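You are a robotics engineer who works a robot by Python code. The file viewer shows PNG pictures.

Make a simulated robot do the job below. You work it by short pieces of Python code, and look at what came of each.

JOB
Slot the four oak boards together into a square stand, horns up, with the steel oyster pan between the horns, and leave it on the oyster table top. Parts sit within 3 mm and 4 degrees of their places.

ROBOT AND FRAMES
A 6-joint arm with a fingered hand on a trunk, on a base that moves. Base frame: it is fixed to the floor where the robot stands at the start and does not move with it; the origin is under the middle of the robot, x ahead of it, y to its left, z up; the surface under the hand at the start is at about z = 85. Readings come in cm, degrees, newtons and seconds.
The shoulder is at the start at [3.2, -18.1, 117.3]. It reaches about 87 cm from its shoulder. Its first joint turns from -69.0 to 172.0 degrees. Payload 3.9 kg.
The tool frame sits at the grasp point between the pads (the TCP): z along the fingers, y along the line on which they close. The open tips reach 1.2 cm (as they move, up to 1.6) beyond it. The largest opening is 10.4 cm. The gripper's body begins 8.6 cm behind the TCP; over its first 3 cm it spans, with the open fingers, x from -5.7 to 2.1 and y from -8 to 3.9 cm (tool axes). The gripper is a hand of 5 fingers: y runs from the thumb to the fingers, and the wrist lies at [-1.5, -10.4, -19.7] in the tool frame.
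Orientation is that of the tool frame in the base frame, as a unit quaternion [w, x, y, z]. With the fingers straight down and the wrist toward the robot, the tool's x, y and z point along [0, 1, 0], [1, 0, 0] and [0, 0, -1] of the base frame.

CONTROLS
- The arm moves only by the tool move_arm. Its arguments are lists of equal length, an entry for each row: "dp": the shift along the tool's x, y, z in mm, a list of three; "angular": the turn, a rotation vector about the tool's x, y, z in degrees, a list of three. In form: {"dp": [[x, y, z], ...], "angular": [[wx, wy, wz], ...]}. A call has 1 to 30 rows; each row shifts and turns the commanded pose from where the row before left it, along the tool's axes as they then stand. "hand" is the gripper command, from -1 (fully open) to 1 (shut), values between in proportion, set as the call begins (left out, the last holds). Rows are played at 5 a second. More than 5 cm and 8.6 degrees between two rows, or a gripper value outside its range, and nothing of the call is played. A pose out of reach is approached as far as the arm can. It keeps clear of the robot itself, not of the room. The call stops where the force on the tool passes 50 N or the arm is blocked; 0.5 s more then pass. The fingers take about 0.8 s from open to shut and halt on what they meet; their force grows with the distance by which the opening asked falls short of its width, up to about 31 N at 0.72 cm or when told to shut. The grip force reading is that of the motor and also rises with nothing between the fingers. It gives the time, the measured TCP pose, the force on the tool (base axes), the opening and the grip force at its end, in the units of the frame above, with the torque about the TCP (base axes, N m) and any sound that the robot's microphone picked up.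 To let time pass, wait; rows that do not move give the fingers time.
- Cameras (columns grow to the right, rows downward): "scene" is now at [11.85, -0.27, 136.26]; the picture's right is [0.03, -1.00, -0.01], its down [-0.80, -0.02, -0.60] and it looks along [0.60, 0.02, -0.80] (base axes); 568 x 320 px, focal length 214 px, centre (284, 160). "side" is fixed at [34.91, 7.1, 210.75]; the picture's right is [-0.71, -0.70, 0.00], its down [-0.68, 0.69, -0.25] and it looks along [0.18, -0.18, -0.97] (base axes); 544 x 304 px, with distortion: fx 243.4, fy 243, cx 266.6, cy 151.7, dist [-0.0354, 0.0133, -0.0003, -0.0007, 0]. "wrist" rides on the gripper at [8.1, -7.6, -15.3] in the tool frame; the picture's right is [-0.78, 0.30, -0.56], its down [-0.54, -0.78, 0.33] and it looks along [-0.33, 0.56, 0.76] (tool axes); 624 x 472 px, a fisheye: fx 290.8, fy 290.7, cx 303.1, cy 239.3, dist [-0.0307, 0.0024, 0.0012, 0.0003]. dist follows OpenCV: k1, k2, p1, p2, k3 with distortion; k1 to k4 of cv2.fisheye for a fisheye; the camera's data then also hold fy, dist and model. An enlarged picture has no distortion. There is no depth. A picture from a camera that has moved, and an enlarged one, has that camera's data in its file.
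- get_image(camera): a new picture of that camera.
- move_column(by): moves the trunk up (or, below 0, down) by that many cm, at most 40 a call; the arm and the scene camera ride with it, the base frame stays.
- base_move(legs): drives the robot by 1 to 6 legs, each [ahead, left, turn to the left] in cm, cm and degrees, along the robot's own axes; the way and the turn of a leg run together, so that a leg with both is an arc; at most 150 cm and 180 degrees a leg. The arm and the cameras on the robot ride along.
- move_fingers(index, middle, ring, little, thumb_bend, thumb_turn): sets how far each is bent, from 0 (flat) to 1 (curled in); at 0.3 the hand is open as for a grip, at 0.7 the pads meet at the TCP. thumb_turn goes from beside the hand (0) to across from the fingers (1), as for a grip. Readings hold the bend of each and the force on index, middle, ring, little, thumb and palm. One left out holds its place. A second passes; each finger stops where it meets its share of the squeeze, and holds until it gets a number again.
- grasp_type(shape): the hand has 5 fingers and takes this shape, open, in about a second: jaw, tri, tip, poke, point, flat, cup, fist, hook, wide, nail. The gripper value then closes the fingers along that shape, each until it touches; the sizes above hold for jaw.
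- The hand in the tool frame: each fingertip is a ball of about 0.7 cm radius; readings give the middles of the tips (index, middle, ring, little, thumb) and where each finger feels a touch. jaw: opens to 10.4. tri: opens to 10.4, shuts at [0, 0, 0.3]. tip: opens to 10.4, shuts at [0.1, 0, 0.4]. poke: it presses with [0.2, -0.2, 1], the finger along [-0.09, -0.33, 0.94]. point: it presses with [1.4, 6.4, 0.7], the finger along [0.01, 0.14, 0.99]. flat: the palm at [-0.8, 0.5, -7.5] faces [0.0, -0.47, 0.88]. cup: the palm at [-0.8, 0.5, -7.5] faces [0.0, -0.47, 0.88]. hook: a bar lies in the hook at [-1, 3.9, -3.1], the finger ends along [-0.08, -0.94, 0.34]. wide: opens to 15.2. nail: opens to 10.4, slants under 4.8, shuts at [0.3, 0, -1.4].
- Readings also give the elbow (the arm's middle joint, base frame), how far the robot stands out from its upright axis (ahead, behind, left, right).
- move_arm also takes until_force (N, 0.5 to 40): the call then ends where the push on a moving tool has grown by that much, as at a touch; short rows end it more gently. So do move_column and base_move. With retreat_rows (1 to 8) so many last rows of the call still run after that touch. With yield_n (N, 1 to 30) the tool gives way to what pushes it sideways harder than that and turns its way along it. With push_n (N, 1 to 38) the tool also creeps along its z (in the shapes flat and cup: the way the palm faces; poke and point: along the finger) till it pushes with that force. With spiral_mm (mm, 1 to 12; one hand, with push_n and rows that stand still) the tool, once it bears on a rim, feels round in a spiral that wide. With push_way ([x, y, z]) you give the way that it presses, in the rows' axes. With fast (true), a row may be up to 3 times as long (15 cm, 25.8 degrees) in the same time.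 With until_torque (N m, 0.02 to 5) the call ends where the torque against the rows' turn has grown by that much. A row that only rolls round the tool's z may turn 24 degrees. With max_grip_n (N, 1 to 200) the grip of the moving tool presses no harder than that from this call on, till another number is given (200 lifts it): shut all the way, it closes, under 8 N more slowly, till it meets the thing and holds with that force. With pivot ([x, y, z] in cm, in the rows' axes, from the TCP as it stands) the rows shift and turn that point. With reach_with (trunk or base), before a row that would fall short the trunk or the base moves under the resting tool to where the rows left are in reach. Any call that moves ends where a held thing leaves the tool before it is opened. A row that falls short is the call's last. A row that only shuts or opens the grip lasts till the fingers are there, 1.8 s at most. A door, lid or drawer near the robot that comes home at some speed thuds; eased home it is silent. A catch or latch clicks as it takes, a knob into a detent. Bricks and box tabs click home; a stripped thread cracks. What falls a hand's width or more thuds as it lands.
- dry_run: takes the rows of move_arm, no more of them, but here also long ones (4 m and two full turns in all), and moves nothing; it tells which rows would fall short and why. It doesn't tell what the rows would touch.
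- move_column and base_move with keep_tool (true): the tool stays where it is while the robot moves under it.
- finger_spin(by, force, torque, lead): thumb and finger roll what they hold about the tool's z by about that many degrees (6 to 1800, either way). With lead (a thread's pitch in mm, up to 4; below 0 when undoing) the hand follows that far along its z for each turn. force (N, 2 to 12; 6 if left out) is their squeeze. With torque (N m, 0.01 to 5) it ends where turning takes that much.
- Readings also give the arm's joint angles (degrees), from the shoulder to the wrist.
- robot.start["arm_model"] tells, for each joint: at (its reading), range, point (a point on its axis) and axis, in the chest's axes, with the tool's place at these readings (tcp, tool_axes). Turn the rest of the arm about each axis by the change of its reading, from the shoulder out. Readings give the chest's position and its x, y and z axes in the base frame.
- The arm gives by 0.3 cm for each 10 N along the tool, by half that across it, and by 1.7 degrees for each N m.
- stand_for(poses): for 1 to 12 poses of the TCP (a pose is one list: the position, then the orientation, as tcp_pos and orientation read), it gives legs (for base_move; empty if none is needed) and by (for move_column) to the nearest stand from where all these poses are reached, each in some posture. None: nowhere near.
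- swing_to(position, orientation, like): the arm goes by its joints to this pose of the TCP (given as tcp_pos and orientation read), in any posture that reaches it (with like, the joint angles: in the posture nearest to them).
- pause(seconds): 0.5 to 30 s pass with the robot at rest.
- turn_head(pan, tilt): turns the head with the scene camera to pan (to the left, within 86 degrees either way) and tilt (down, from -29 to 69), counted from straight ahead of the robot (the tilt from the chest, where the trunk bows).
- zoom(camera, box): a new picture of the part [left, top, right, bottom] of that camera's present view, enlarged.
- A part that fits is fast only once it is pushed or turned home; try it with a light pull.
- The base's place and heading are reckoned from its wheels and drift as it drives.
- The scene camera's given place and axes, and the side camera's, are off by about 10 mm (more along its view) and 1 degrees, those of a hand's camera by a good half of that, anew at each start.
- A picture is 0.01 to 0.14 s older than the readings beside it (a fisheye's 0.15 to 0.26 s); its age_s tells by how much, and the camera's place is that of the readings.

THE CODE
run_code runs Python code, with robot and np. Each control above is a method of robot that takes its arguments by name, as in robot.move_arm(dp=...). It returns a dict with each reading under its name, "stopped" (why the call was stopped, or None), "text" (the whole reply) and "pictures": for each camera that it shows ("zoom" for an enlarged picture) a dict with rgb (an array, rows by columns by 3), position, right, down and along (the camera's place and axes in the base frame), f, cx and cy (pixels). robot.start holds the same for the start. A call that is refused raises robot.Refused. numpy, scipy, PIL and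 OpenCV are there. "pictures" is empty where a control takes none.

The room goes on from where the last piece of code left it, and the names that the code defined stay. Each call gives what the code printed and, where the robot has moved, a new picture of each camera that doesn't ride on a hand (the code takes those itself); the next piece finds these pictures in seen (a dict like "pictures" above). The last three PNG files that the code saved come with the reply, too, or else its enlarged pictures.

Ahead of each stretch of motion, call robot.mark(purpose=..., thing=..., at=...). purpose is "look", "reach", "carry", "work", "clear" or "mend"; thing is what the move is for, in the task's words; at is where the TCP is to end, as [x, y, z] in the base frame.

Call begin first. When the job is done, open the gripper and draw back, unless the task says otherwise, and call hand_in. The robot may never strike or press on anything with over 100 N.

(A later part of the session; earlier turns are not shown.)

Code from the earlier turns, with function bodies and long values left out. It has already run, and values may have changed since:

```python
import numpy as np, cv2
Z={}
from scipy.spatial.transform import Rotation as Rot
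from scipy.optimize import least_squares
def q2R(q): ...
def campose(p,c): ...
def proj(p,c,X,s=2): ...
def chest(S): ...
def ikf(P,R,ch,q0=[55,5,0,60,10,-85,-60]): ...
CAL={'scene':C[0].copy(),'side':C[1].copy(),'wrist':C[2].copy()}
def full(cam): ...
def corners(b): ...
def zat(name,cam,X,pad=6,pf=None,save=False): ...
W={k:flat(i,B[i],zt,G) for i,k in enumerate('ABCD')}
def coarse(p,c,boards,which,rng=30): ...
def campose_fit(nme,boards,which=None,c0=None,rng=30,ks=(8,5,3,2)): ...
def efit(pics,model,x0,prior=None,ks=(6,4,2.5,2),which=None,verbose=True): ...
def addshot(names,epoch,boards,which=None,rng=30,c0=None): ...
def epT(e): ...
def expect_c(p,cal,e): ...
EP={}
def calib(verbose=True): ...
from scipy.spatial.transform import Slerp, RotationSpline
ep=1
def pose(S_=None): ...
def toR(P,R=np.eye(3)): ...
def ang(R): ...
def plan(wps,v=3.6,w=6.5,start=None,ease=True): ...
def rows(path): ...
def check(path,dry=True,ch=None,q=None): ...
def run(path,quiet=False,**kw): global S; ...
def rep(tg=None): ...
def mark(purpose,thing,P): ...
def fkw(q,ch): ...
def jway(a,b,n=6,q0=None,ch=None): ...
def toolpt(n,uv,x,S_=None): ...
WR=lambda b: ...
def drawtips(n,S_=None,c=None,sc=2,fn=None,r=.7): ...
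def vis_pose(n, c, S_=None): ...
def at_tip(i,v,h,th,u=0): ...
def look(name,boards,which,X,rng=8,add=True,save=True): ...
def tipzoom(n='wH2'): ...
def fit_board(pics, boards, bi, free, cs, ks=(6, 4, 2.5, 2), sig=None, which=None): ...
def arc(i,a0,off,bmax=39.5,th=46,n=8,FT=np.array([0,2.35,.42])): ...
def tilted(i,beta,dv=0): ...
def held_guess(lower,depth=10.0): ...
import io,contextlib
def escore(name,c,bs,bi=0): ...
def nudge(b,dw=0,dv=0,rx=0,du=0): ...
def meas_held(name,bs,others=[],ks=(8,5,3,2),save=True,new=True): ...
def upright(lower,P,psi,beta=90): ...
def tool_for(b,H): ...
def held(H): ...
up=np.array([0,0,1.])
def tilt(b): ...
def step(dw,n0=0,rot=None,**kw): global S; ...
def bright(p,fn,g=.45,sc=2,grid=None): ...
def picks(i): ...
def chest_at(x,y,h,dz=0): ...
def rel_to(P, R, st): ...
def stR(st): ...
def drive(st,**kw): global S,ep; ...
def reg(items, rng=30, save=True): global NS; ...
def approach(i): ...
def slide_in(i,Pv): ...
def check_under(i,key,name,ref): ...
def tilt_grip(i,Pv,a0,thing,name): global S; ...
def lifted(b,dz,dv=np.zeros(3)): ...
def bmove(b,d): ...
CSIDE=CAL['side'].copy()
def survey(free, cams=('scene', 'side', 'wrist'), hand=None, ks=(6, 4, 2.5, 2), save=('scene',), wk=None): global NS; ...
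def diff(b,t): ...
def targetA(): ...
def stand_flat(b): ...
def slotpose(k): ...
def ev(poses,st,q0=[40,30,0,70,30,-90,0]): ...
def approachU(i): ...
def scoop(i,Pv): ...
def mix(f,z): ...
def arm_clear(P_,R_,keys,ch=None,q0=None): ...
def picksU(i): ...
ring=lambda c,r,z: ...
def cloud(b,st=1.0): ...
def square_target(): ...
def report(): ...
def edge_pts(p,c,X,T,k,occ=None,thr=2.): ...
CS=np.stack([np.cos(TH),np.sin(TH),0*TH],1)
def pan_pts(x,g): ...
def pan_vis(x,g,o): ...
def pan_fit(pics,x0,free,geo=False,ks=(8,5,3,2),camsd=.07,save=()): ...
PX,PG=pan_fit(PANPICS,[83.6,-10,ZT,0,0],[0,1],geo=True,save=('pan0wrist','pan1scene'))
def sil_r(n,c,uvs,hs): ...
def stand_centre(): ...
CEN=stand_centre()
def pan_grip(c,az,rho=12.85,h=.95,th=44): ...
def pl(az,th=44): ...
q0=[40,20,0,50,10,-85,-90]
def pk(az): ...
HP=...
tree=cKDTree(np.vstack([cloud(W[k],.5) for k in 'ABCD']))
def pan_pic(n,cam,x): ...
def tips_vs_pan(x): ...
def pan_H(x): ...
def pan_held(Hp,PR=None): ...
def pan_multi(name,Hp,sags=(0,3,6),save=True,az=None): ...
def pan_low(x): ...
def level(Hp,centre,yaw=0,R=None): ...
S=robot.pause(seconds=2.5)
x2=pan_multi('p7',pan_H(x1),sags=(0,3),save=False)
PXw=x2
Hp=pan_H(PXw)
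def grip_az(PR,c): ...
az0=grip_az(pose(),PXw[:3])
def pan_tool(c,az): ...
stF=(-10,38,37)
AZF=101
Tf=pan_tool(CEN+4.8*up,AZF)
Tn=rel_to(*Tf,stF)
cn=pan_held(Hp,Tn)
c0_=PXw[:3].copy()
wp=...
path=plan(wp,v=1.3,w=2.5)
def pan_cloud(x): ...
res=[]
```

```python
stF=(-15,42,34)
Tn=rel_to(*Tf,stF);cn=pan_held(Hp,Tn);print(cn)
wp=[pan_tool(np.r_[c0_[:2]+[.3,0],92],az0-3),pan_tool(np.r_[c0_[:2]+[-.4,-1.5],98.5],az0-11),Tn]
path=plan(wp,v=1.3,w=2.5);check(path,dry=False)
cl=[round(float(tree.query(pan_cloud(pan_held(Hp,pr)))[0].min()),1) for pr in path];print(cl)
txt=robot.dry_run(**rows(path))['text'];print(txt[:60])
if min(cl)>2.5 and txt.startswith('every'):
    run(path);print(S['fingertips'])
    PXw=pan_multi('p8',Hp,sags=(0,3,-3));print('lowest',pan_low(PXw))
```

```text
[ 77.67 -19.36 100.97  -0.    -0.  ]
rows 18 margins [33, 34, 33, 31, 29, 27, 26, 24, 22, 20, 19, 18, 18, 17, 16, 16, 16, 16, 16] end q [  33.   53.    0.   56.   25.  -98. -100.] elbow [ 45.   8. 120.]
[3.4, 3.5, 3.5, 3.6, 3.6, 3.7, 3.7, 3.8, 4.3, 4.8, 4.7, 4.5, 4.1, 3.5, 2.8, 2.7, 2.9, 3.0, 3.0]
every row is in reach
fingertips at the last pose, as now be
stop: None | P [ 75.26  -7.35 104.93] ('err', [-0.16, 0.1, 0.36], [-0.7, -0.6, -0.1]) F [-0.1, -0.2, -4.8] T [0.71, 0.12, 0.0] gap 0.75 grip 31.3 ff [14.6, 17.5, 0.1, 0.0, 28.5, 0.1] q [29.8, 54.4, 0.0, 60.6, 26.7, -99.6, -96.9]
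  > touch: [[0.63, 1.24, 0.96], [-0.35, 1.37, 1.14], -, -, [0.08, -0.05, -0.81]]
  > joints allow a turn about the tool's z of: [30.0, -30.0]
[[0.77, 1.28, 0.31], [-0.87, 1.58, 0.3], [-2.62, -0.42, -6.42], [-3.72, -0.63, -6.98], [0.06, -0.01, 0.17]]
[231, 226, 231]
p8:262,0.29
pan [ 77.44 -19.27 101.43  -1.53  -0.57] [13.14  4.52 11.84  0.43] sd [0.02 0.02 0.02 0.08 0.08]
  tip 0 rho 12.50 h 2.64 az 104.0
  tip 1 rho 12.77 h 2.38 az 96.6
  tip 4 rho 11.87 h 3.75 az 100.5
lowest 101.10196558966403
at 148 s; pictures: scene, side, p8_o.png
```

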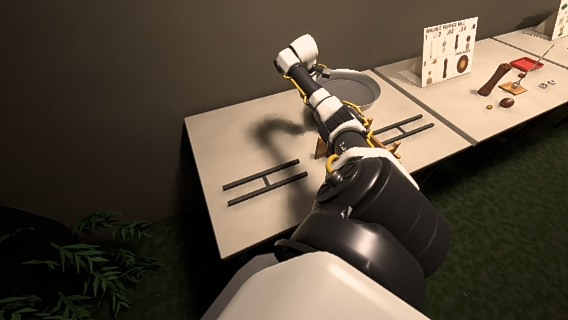

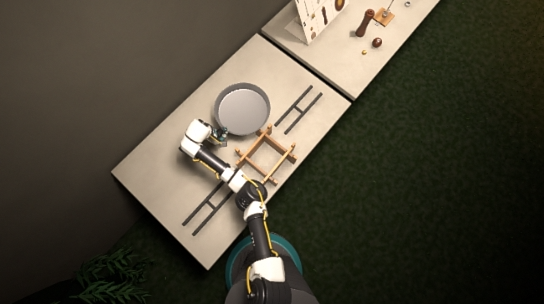

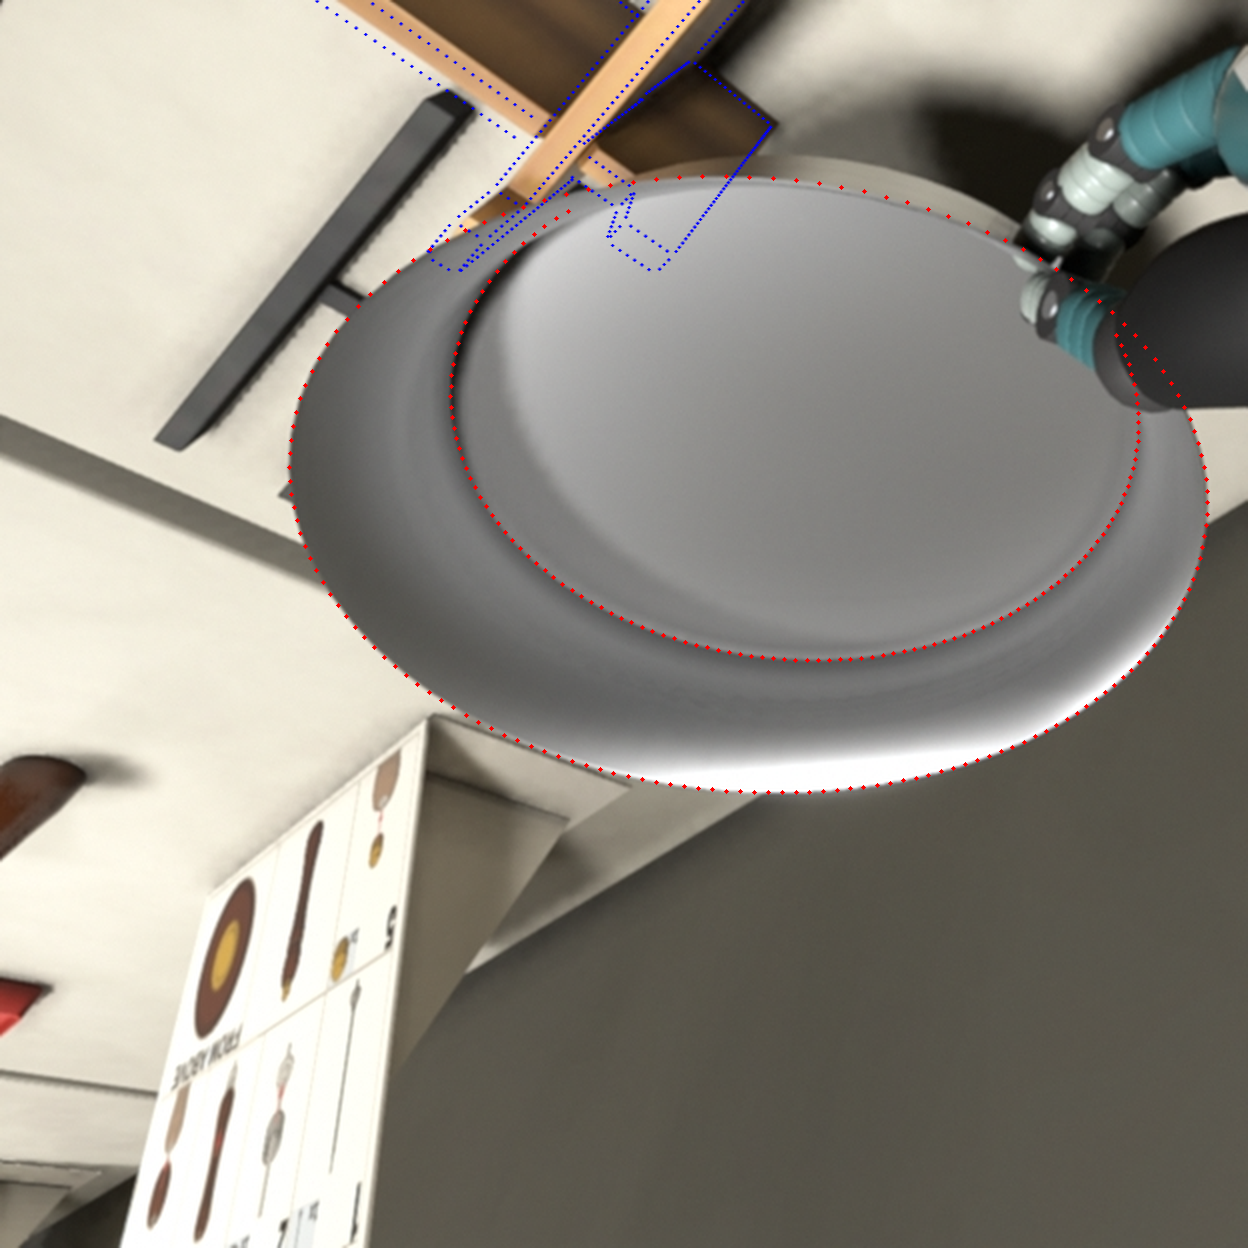

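```python
Hp=pan_H(PXw)
drive(stF,until_force=10);print(S['fingertips'])
PXw=pan_multi('p9',Hp,sags=(0,3,-3));Hp=pan_H(PXw)
X=np.vstack([corners(W[k]) for k in 'ABCD']+[pan_pts(PXw,PG)[0]])
zat('sd9','side',X,save=True);zat('sc9','scene',np.array([toR(v)[0] for v in X]),save=True);
```

```text
stop: None | P [ 53.28  -1.22 104.91]  F [-0.6, 0.5, -6.4] T [0.59, 0.21, 0.02] gap 0.9 grip 31.0 ff [14.0, 21.1, 0.0, 0.1, 32.0, 0.0] q [30.3, 54.1, 0.0, 60.1, 26.3, -99.8, -97.3]
  > touch: [[0.56, 0.77, 0.6], [-0.47, 1.34, 1.05], -, -, [0.07, -0.14, -0.82]]
[-15.23, 41.32, 35.4]
[[0.9, 0.99, 0.25], [-0.87, 1.58, 0.3], [-2.62, -0.42, -6.42], [-3.72, -0.63, -6.98], [-0.12, 0.06, -0.05]]
[65, 71, 41]
p9:136,0.56
pan [ 55.68 -13.27 100.64  -2.86   2.6 ] [13.14  4.52 11.84  0.43] sd [0.03 0.06 0.05 0.18 0.2 ]
  tip 0 rho 12.51 h 3.78 az 106.4
  tip 1 rho 12.87 h 3.34 az 98.4
  tip 4 rho 12.19 h 4.74 az 101.9
at 154 s; pictures: scene, side, p9_o.png, sd9.png, sc9.png
```

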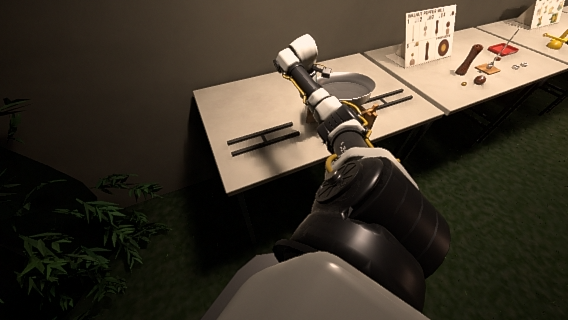

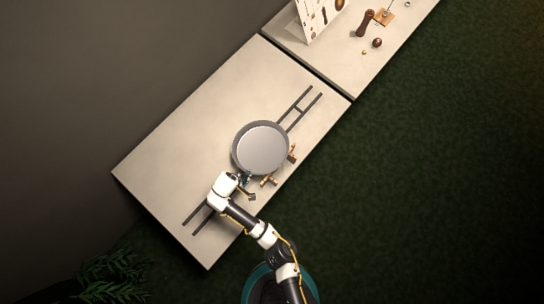

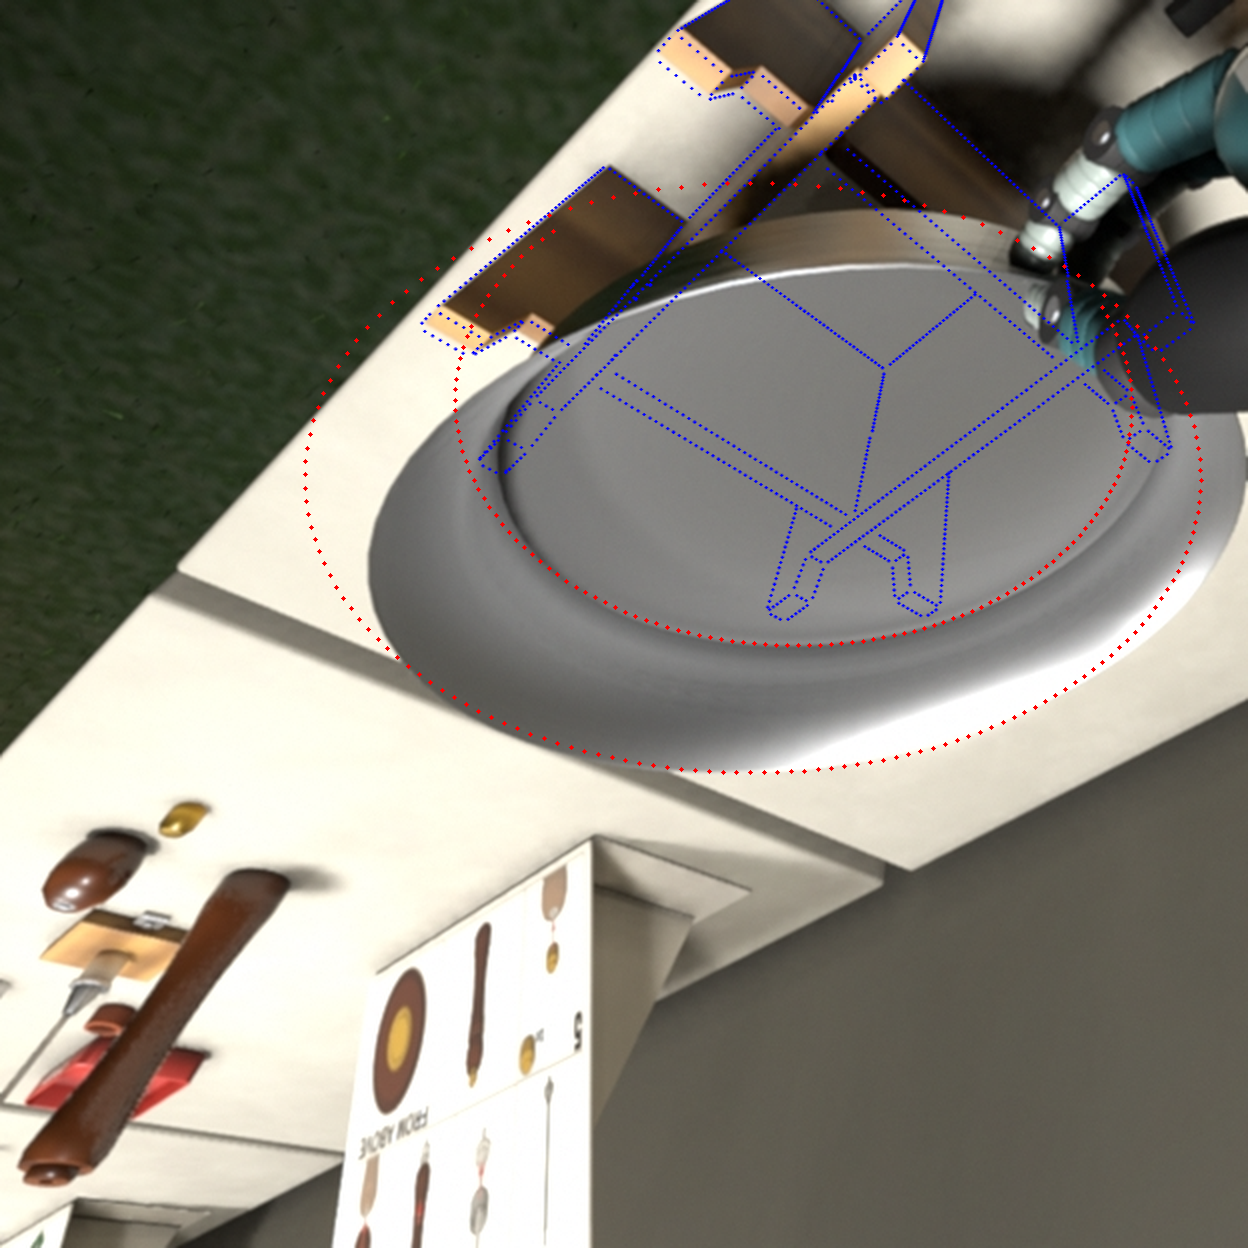

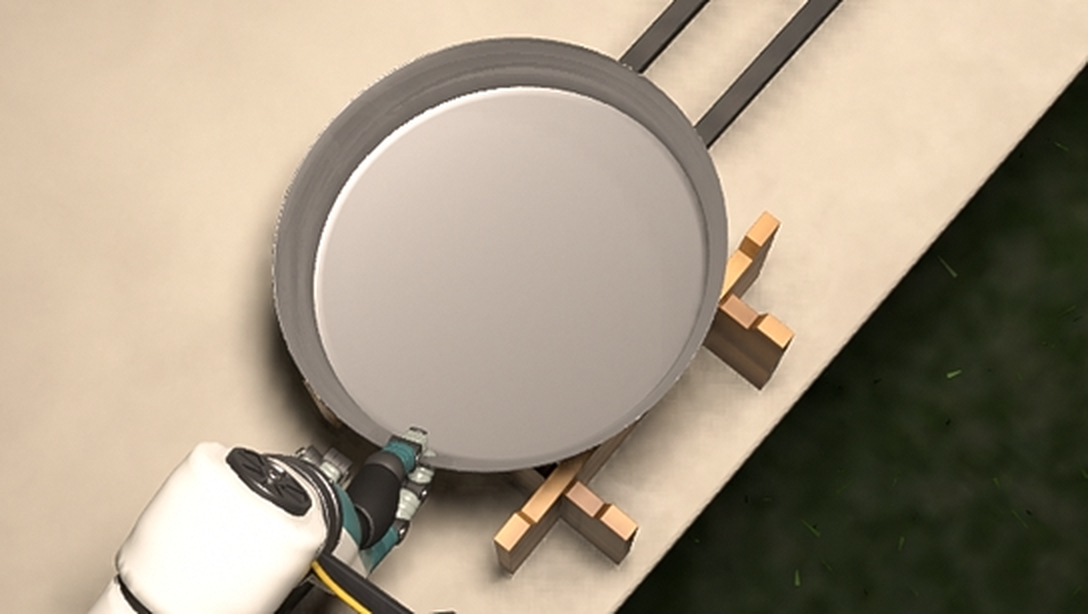

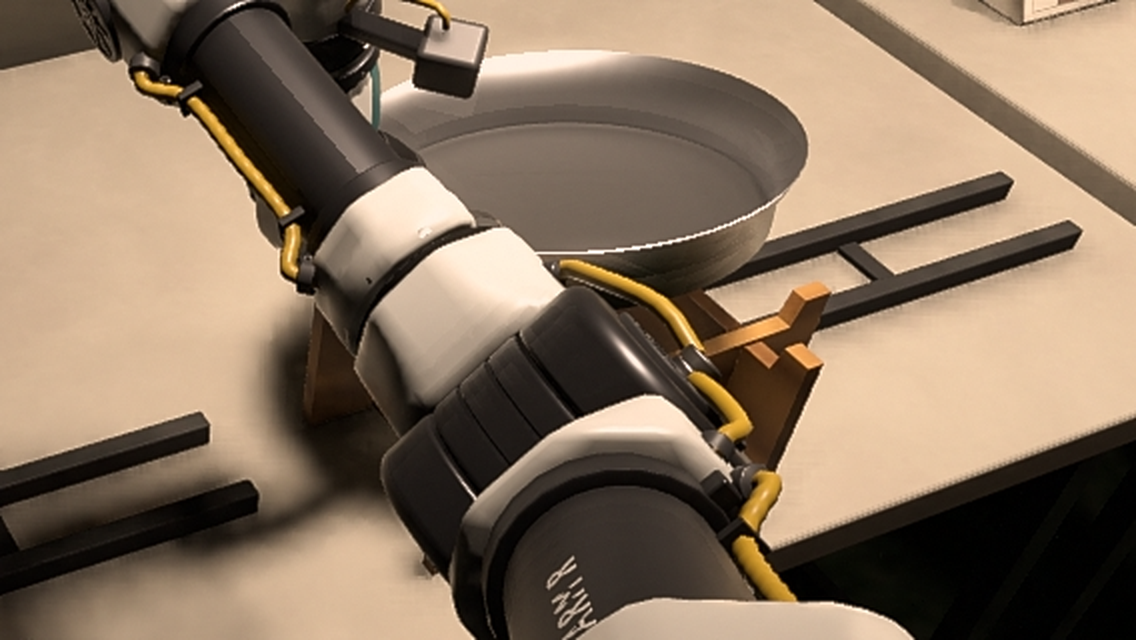

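```python
def pan_manual(obs,x0):
    def f(x):
        Rp=pan_pts(x,PG)[2];r=[]
        for n,c,uvs in obs:
            o,Rc=campose(Z[n],c);ol=(o-x[:3])@Rp
            for u,v in uvs:
                d=(Rc@np.array([(u/2-Z[n]['cx'])/Z[n]['f'],(v/2-Z[n]['cy'])/Z[n]['f'],1]))@Rp;q=ol+d*(PG[1]-ol[2])/d[2];r.append(np.hypot(q[0],q[1])-PG[0])
        return r
    s=least_squares(f,x0);print(s.x,s.fun.round(2));return s.x
cw=expect_c(Z['p9'],CAL['wrist'],EP[ep]);cs_=expect_c(Z['sc9'],CAL['scene'],EP[ep])
x=pan_manual([('p9',cw,[(368,575),(400,657),(560,752),(720,771),(1000,725),(1247,465),(900,264),(700,291),(545,345)]),('sd9',CSIDE,[(272,270),(520,37),(729,240),(500,471)])],PXw)
xw,_=pan_fit([('p9',cw)],x,[0,1,2,3,4],camsd=.01,ks=(10,6,3,2),save=('wrist',));tips_vs_pan(xw)
xs,_=pan_fit([('sd9',CSIDE),('sc9',cs_)],x,[0,1,2,3,4],camsd=.05,ks=(8,5,3,2),save=('side',))
print(CEN,pan_low(xw),tree.query(pan_cloud(xs))[0].min())
```

```text
[ 57.64 -12.72 100.84  -2.83   9.04] [ 0.05  0.08  0.09 -0.16  0.04  0.1   0.15  0.    0.08  0.04  0.15 -0.03 -0.17]
p9:230,0.37
pan [ 57.56 -12.55 100.87  -3.49   9.68] [13.14  4.52 11.84  0.43] sd [0.02 0.04 0.02 0.08 0.1 ]
  tip 0 rho 12.66 h 2.86 az 117.1
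  tip 1 rho 12.67 h 2.64 az 108.7
  tip 4 rho 12.20 h 3.94 az 113.4
sd9:285,0.34 sc9:195,0.36
pan [ 57.67 -12.86 100.83  -3.33   9.68] [13.14  4.52 11.84  0.43] sd [0.09 0.09 0.09 0.16 0.11]
[ 55.59 -13.6   96.17] 98.83457218473156 1.027463600605138
at 154 s; pictures: p9_o.png, sd9_o.png
```

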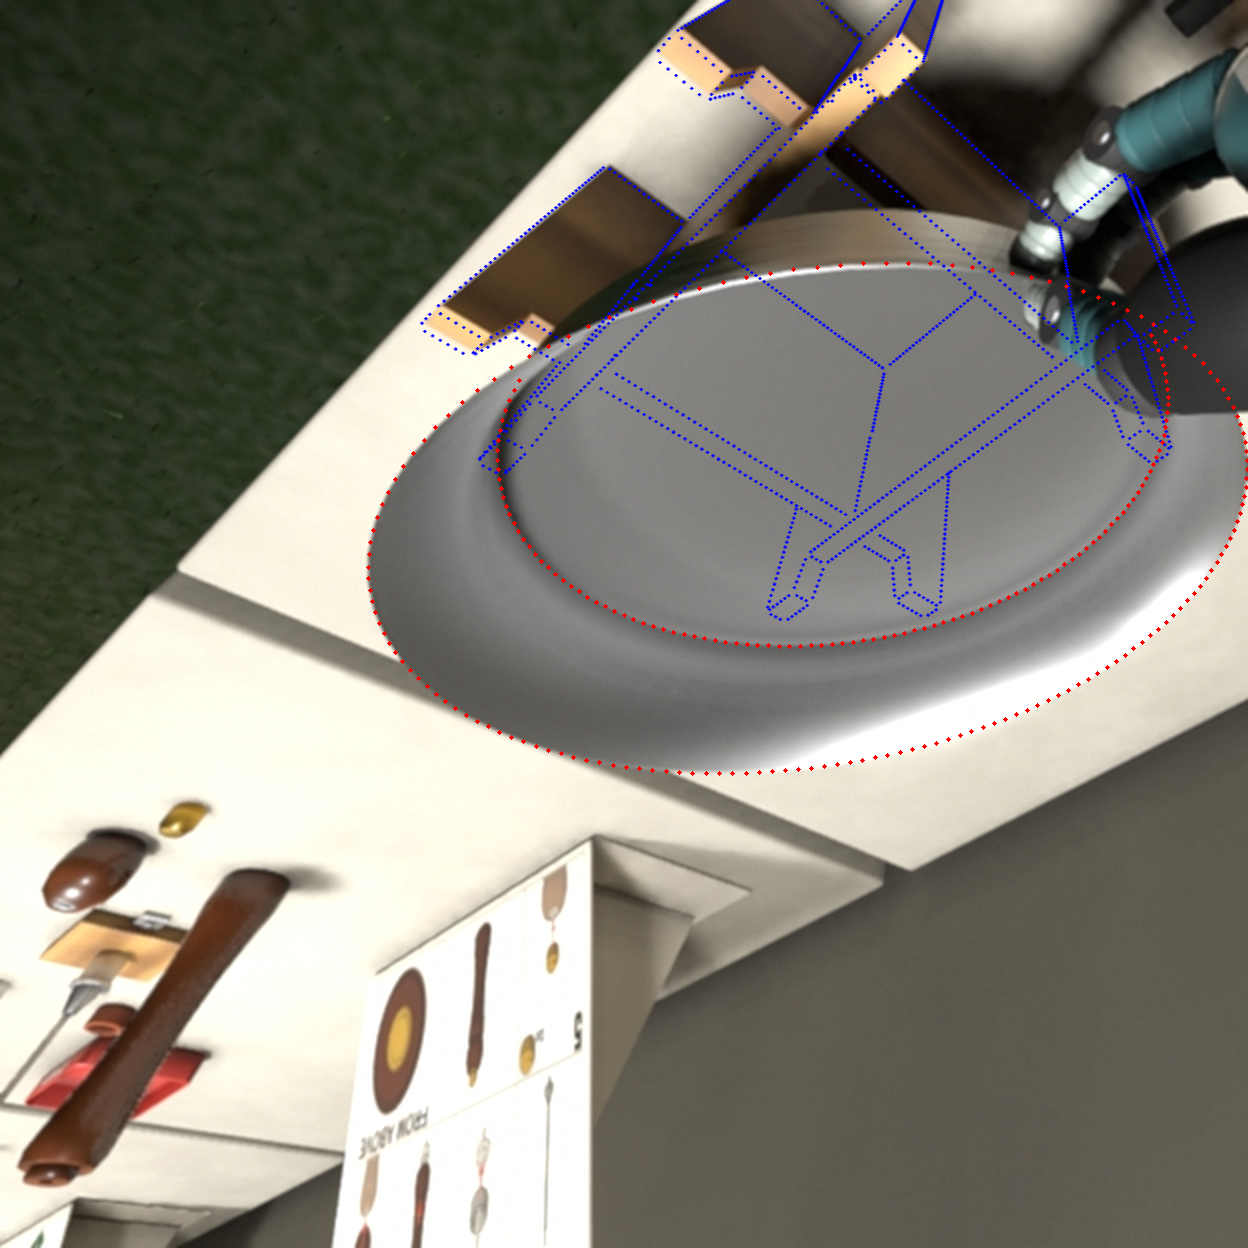

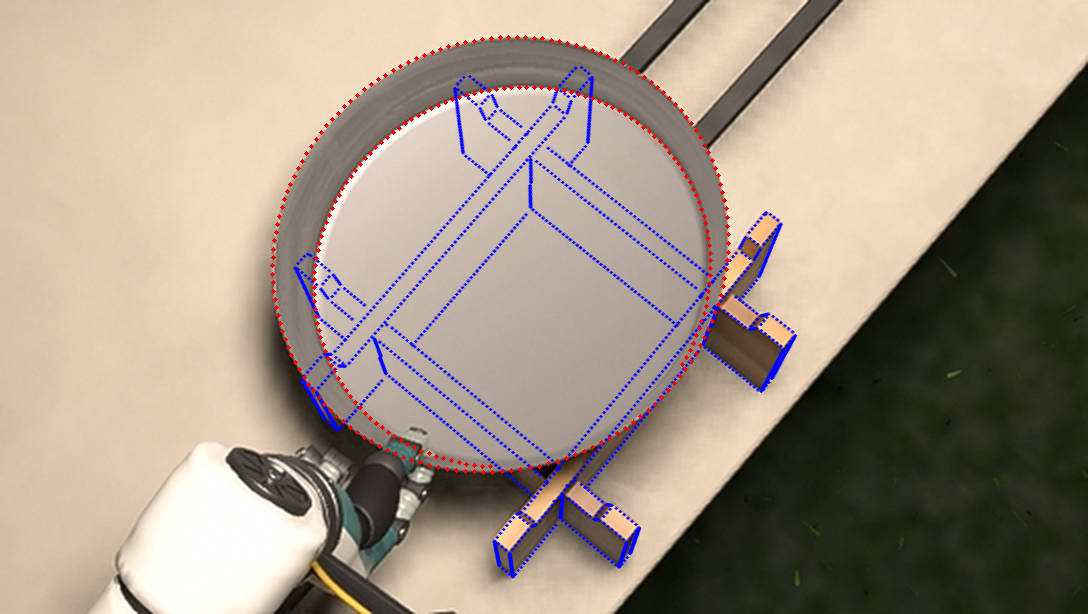

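```python
Hp=pan_H(xs)
wp=[pan_tool(CEN+4.2*up,106),pan_tool(CEN+1.6*up,104)]
path=plan(wp,v=.6,w=2.0,ease=False);check(path,dry=False)
print([round(float(tree.query(pan_cloud(pan_held(Hp,pr)))[0].min()),1) for pr in path])
print([round(float(tree.query(HP@r.T+p)[0].min()),1) for p,r in path])
check([path[-1],pan_tool(CEN,104)],dry=False)
```

```text
rows 11 margins [16, 17, 18, 20, 22, 23, 24, 24, 24, 24, 24, 25] end q [ 19.  57.   0.  66.  34. -89. -79.] elbow [ 20.   9. 119.]
[1.0, 1.5, 1.9, 2.3, 2.6, 2.8, 2.9, 2.7, 2.4, 1.9, 1.5, 1.3]
[6.5, 6.3, 6.1, 6.0, 5.8, 5.7, 5.6, 5.5, 5.3, 5.0, 4.8, 4.7]
rows 1 margins [25, 27] end q [ 19.  56.   0.  64.  33. -87. -80.] elbow [ 19.  10. 118.]
at 154 s; pictures: none, as the robot has not moved
```

```python
path=plan([pan_tool(CEN+4.2*up,106),pan_tool(CEN+2.4*up,104)],v=.6,w=2.0,ease=False)
run(path,until_force=5);print(S['fingertips'])
def shots(tag):
    X=np.vstack([corners(W[k]) for k in 'ABCD']+[pan_pts(pan_held(Hp),PG)[0]]);XR=np.array([toR(v)[0] for v in X])
    zat('sd'+tag,'side',X,pad=3);zat('sc'+tag,'scene',XR,pad=3);zat('wr'+tag,'wrist',XR[24:],pad=10)
    return [('sd'+tag,CSIDE),('sc'+tag,expect_c(Z['sc'+tag],CAL['scene'],EP[ep])),('wr'+tag,expect_c(Z['wr'+tag],CAL['wrist'],EP[ep]))]
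def pan_search(pics,x0,save=('side','wrist')):
    res=[]
    for dx,ry in ((0,0),(.7,3),(-.7,-3),(1.4,6),(0,5),(0,-5)):
        with contextlib.redirect_stdout(io.StringIO()): x,_=pan_fit(pics[:2],x0+[dx,0,0,0,ry],[0,1,2,3,4],camsd=.03,ks=(12,7,4,2))
        X,T,_=pan_pts(x,PG);sc=0
        for n,c in pics[:2]:
            ii,q,nn=edge_pts(Z[n],c,X,T,2);e=((proj(Z[n],c,X[ii],1)-q)*nn).sum(1);sc+=np.exp(-.5*(e/.6)**2).sum()
        res.append((sc,x))
        if sc>380: break
    print([round(r[0]) for r in res]);x=max(res,key=lambda r:r[0])[1]
    xs,_=pan_fit(pics[:2],x,[0,1,2,3,4],camsd=.04,ks=(3,2),save=save)
    xw,_=pan_fit(pics[2:],xs+[-.1,.3,0,0,0],[0,1,2,3,4],camsd=.01,ks=(12,7,4,2),save=save);tips_vs_pan(xw)
    print('pan - seat',xs[:3]-CEN,'tilt',xs[3:]);return xs,xw
pics=shots('10');xs,xw=pan_search(pics,pan_held(Hp))
```

```text
stop: None | P [ 52.55  -1.59 102.63] ('err', [-0.02, -0.1, 0.11], [-0.1, 0.2, 0.0]) F [0.6, 0.5, -4.5] T [0.43, 0.16, -0.02] gap 0.83 grip 31.4 ff [17.4, 11.0, 0.0, 0.0, 27.0, 0.1] q [17.0, 59.4, 0.0, 69.1, 36.4, -90.8, -77.0]
  > touch: [[0.85, 0.87, 0.58], [-0.5, 1.21, 0.99], -, -, [0.27, 0.01, -0.61]]
  > joints allow a turn about the tool's z of: [20.0, -30.0]
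[[1.01, 1.09, 0.22], [-0.91, 1.38, 0.29], [-2.62, -0.42, -6.42], [-3.72, -0.63, -6.98], [0.04, 0.04, 0.05]]
[123, 137, 405]
sd10:319,0.26 sc10:191,0.41
pan [ 53.26 -13.85  98.65   0.3   -4.62] [13.14  4.52 11.84  0.43] sd [0.07 0.07 0.08 0.17 0.18]
wr10:258,0.35
pan [ 53.14 -13.55  98.64   0.74  -4.68] [13.14  4.52 11.84  0.43] sd [0.02 0.03 0.02 0.07 0.09]
  tip 0 rho 12.45 h 2.78 az 95.6
  tip 1 rho 12.65 h 2.64 az 86.8
  tip 4 rho 12.00 h 3.81 az 91.4
pan - seat [-2.33 -0.25  2.48] tilt [ 0.3  -4.62]
at 157 s; pictures: scene, side, sd10_o.png, wr10_o.png
```

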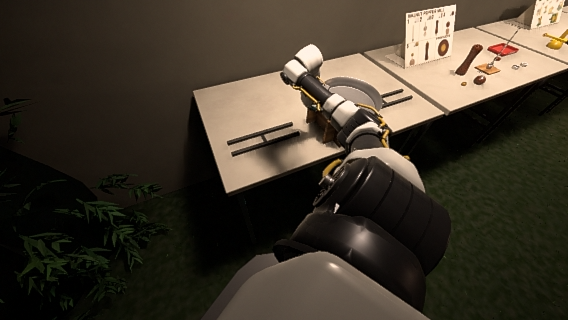

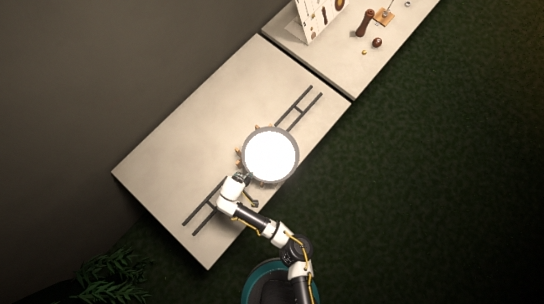

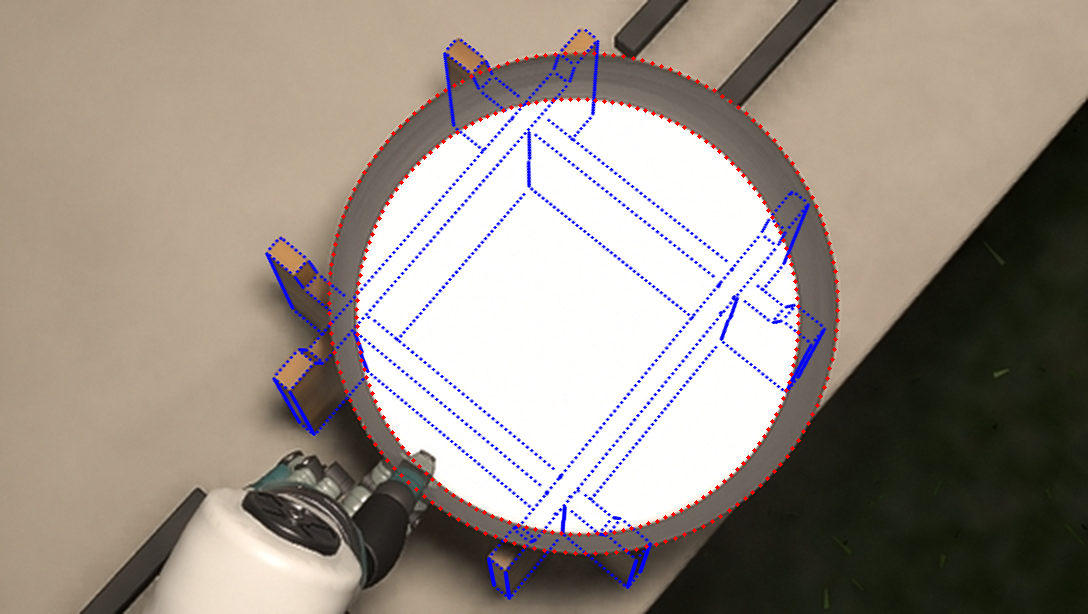

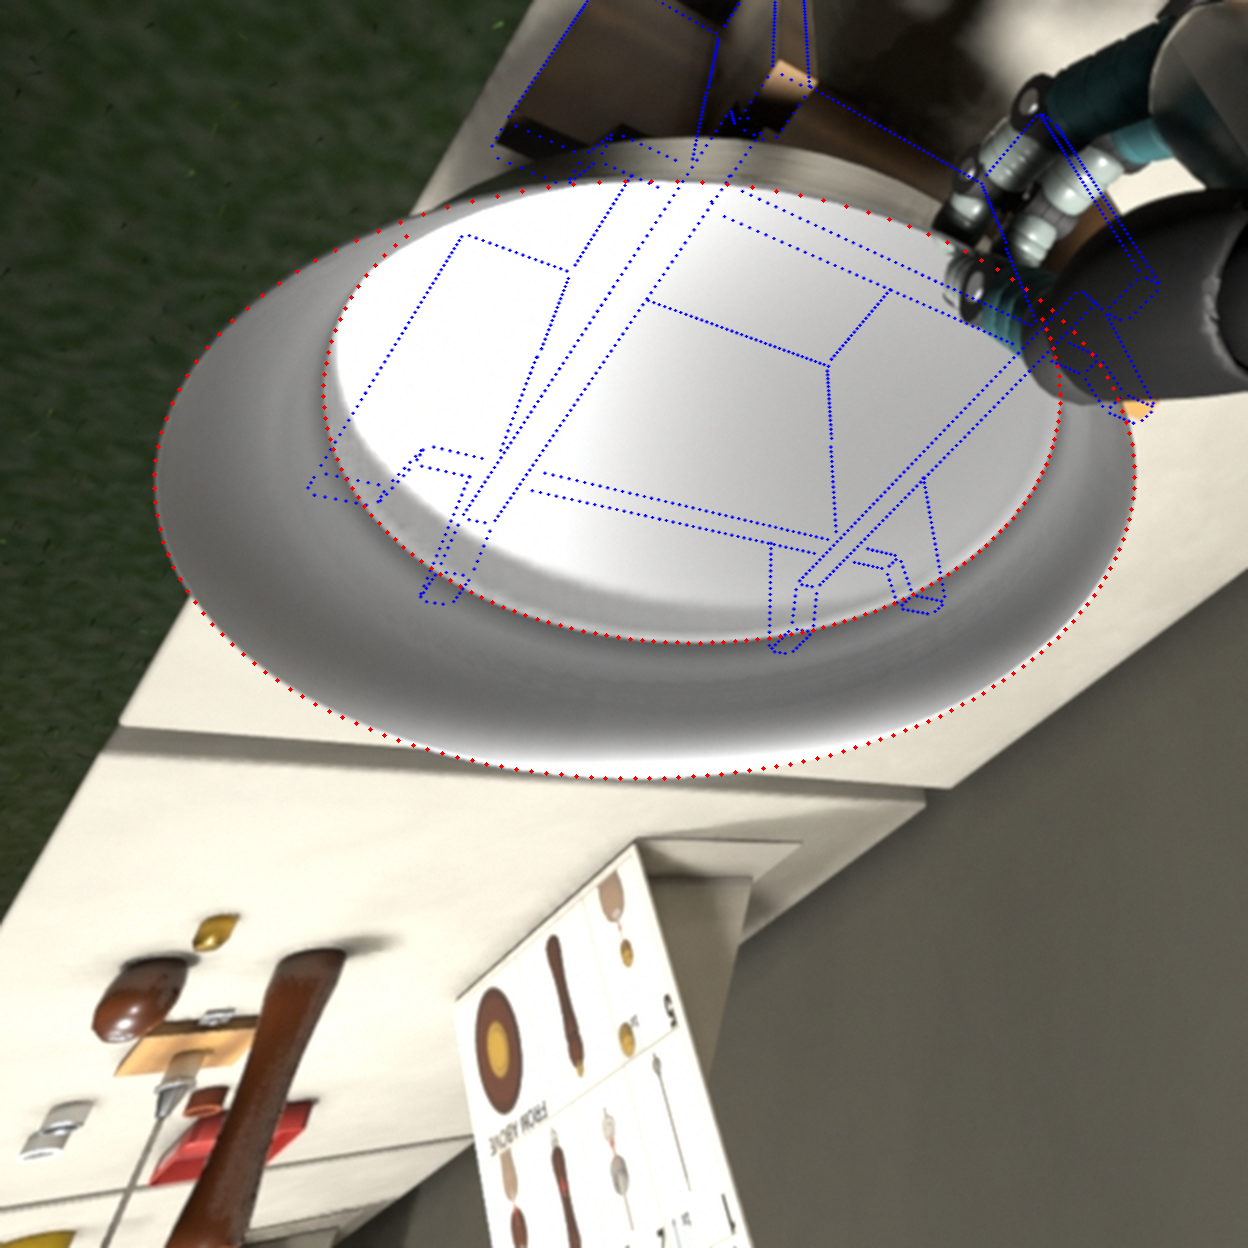

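```python
print('in-hand offset before',Hp[0]);Hp=pan_H(xs);print('now',Hp[0])
mark('mend','steel oyster pan',level(Hp,CEN+2.4*up)[0])
P,R=pose();T1=level(Hp,CEN+2.55*up);Rm=Slerp([0,1],Rot.from_matrix([R,T1[1]]))(.4).as_matrix()
path=plan([(P+(T1[0]-P)*.25+.15*up,Rm),T1],v=.3,w=.7,ease=True)
run(path);print(S['fingertips'])
pics=shots('11');xs,xw=pan_search(pics,pan_held(Hp),save=('side',));print(pan_H(xs)[0])
```

```text
in-hand offset before [-1.58 -3.65 12.47]
now [ 0.7  -3.91 12.28]
stop: None | P [ 55.18  -1.14 102.66] ('err', [-0.02, 0.19, -0.02], [0.3, -0.3, 0.4]) F [0.3, -0.5, -5.0] T [0.63, -0.01, -0.03] gap 0.83 grip 31.3 ff [22.7, 10.8, 0.0, 0.0, 30.7, 0.0] q [39.0, 49.8, 0.0, 46.7, 19.2, -91.4, -92.0]
  > touch: [[0.9, 1.11, 0.75], [-0.33, 1.04, 1.04], -, -, [0.22, -0.1, -0.81]]
  > joints allow a turn about the tool's z of: [180.0, -10.0]
[[0.75, 1.3, 0.31], [-0.91, 1.38, 0.29], [-2.62, -0.42, -6.42], [-3.72, -0.63, -6.98], [0.15, 0.05, 0.08]]
[374, 406]
sd11:317,0.30 sc11:214,0.42
pan [ 54.89 -13.41  97.83   3.09  -8.47] [13.14  4.52 11.84  0.43] sd [0.07 0.07 0.08 0.2  0.14]
wr11:271,0.40
pan [ 54.92 -13.11  97.74   3.24  -8.57] [13.14  4.52 11.84  0.43] sd [0.02 0.03 0.03 0.13 0.13]
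  tip 0 rho 12.62 h 2.95 az 89.7
  tip 1 rho 12.91 h 2.77 az 82.4
  tip 4 rho 12.21 h 4.08 az 86.3
pan - seat [-0.7   0.19  1.66] tilt [ 3.09 -8.47]
[ 1.53 -3.29 12.68]
at 160 s; pictures: scene, side, sd11_o.png
```

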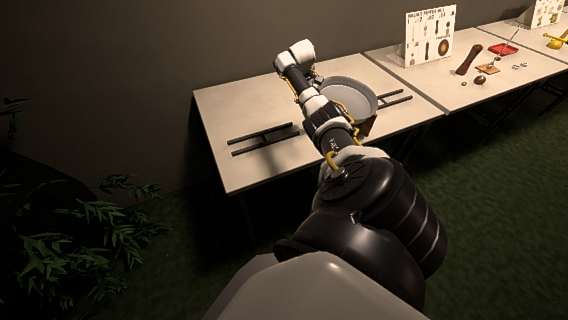

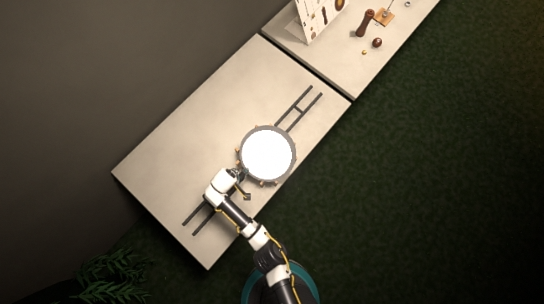

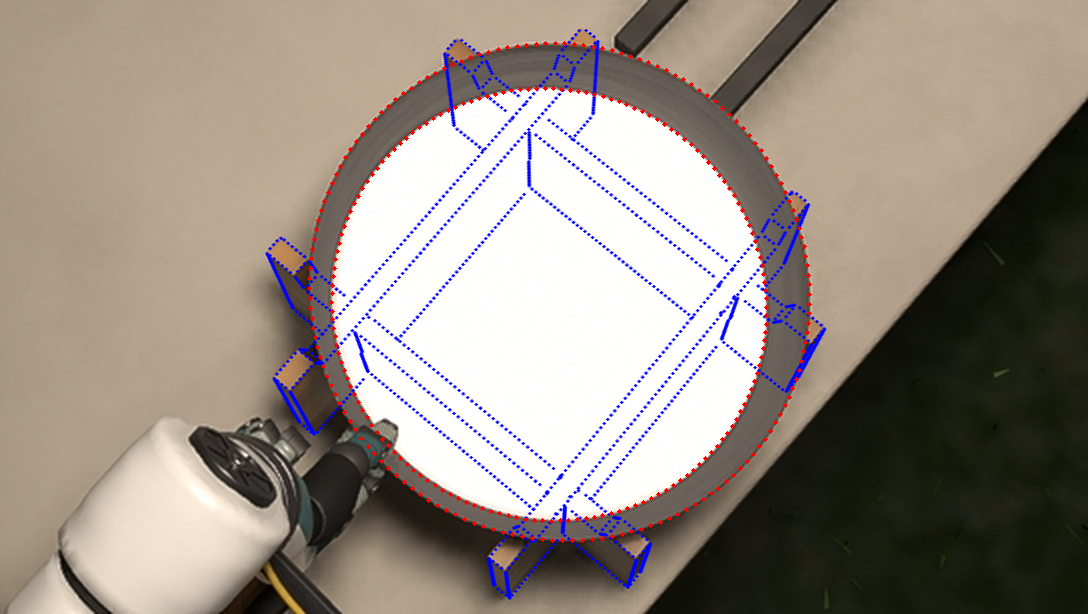

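```python
Hp=pan_H(xs);P,R=pose()
T1=level(Hp,CEN+.15*up);Rm=Slerp([0,1],Rot.from_matrix([R,T1[1]]))(.6).as_matrix();gp=np.array([0,.7,.2])
T1=(T1[0]+T1[1]@gp-Rm@gp,Rm);print(T1[0]-P,ang(Rm@R.T))
mark('carry','steel oyster pan',T1[0])
path=plan([T1],v=.3,w=.8);check(path,dry=False)
r=rows(path);S=robot.move_arm(dp=r['dp']+[[0,0,0]]*2,angular=r['angular']+[[0,0,0]]*2,until_force=9);rep(T1)
pics=shots('12');xs,xw=pan_search(pics,np.r_[CEN+[-.3,0,.1],0,0],save=('side',))
```

```text
[ 1.32  0.03 -2.27] 5.41079023575554
rows 11 margins [22, 21, 18, 15, 11, 5, -4, -20, -20, -20, -20, -21] end q [  65.   43.    0.    8.   -2.  -73. -100.] elbow [ 28.  21. 125.]
stop: None | P [ 55.87  -0.91 100.74] ('err', [-0.63, 0.19, 0.35], [0.4, -0.8, 0.6]) F [-0.4, 0.1, -4.1] T [0.51, -0.03, 0.02] gap 0.81 grip 30.8 ff [16.0, 14.4, 0.0, 0.0, 27.7, 0.1] q [58.8, 44.0, 0.0, 16.6, 2.8, -79.5, -99.8]
  > mean force: [0.1, 0.13, -4.61]
  > touch: [[0.64, 0.99, 0.51], [-0.52, 1.27, 1.01], -, -, [0.0, 0.0, -0.6]]
  > joints allow a turn about the tool's z of: [0.0, 0.0]
[337, 338, 177, 313, 337, 341]
sd12:319,0.37 sc12:207,0.35
pan [ 56.12 -13.21  96.33   1.55  -0.27] [13.14  4.52 11.84  0.43] sd [0.08 0.08 0.08 0.14 0.11]
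wr12:263,0.37
pan [ 55.98 -12.79  96.35   1.87  -0.15] [13.14  4.52 11.84  0.43] sd [0.02 0.03 0.03 0.12 0.12]
  tip 0 rho 12.51 h 2.81 az 93.7
  tip 1 rho 12.73 h 2.61 az 86.7
  tip 4 rho 11.97 h 3.85 az 90.7
pan - seat [0.53 0.39 0.16] tilt [ 1.55 -0.27]
at 164 s; pictures: scene, side, sd12_o.png
```

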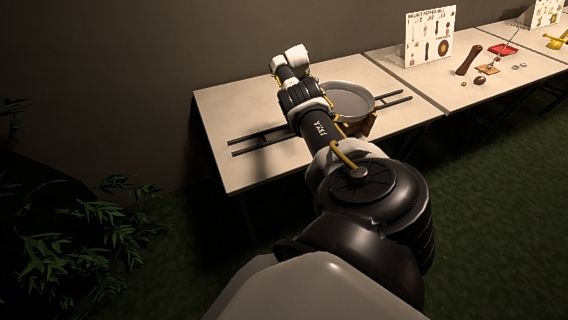

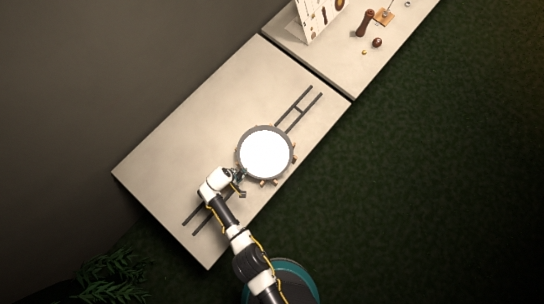

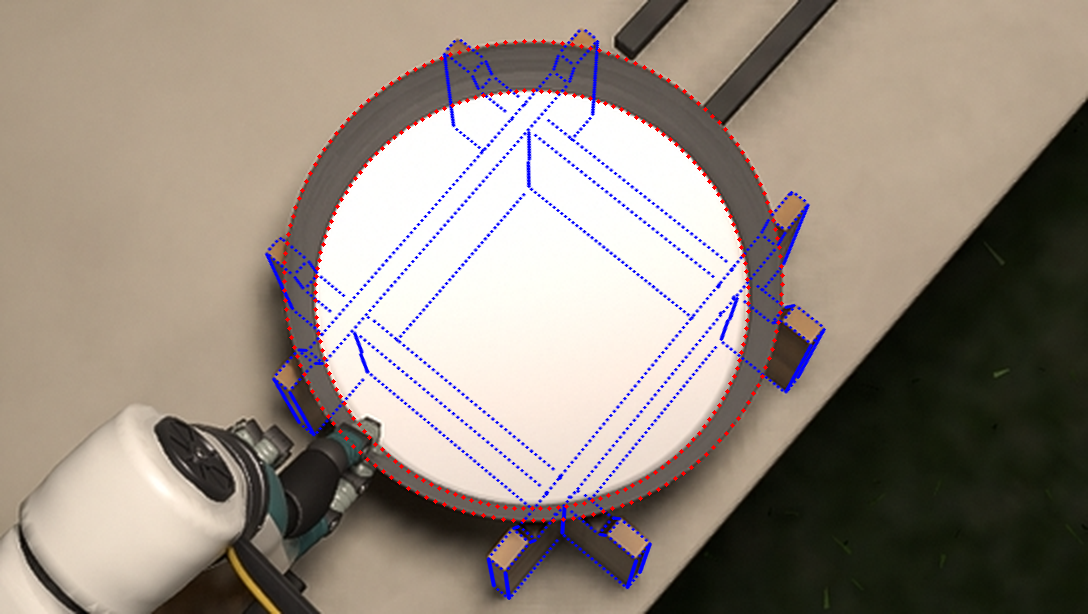

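```python
d=robot.dry_run(dp=[[0,0,0]],angular=[[0,0,0]]);print(d['text'])
Pr,Rr=np.array(S['tcp_pos']),q2R(S['orientation']);print((Pr+np.array(S['fingertips'])@Rr.T).round(2))
```

```text
every row is in reach
fingertips at the last pose, as now bent (base frame): [[55.9, 0.5, 99.5], [57.5, 0.7, 99.3], [58.7, 5.4, 104.7], [59.8, 5.8, 105.1], [56.7, 0.0, 100.5]]
[[ 55.9    0.45  99.43]
 [ 57.42   0.71  99.24]
 [ 58.68   5.24 104.6 ]
 [ 59.74   5.7  105.09]
 [ 56.55  -0.08 100.46]]
at 164 s; pictures: scene, side
```

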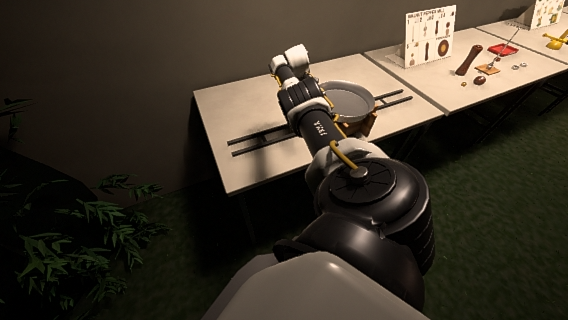

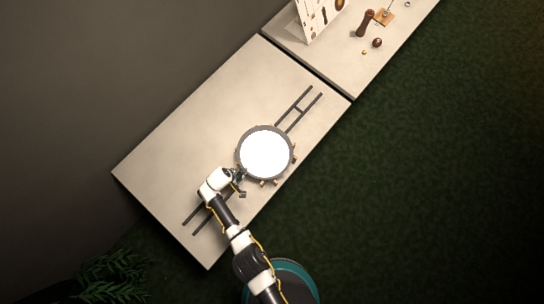

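```python
P,R=pose();T1=(P+[-.75,-.39,-.25],R)
path=plan([(P+[-.55,-.28,-.05],R),T1],v=.2,ease=False);check(path,dry=False)
r=rows(path);S=robot.move_arm(dp=r['dp']+[[0,0,0]]*2,angular=r['angular']+[[0,0,0]]*2);rep(T1)
Hp=pan_H(np.r_[CEN+[.1,0,0],0,0])
pics=shots('13');xs,xw=pan_search(pics,np.r_[CEN+[.1,0,0],0,0],save=('side',))
```

```text
rows 5 margins [-20, -20, -7, -7, -20, -21] end q [  64.   44.    0.    8.   -1.  -74. -101.] elbow [ 28.  21. 127.]
stop: None | P [ 55.22  -1.18 100.57] ('err', [0.1, 0.12, 0.08], [-0.1, -0.2, 0.4]) F [-0.5, -0.3, -4.0] T [0.43, -0.02, 0.02] gap 0.81 grip 30.8 ff [15.7, 13.6, 0.0, 0.1, 27.1, 0.0] q [49.4, 45.5, 0.0, 29.5, 9.1, -85.4, -97.9]
  > mean force: [0.19, 0.26, -4.52]
  > touch: [[0.67, 0.79, 0.43], [-0.47, 1.15, 1.04], -, -, [0.03, -0.06, -0.62]]
  > joints allow a turn about the tool's z of: [170.0, 0.0]
[334, 334, 339, 348, 333, 337]
sd13:317,0.37 sc13:201,0.40
pan [ 55.6  -13.59  96.29   1.13  -0.19] [13.14  4.52 11.84  0.43] sd [0.08 0.08 0.09 0.19 0.12]
wr13:259,0.38
pan [ 55.55 -13.38  96.22   1.34  -0.2 ] [13.14  4.52 11.84  0.43] sd [0.02 0.03 0.02 0.09 0.1 ]
  tip 0 rho 12.82 h 2.88 az 94.5
  tip 1 rho 13.03 h 2.68 az 87.7
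  tip 4 rho 12.27 h 3.91 az 91.7
pan - seat [0.01 0.01 0.12] tilt [ 1.13 -0.19]
at 166 s; pictures: scene, side, sd13_o.png
```

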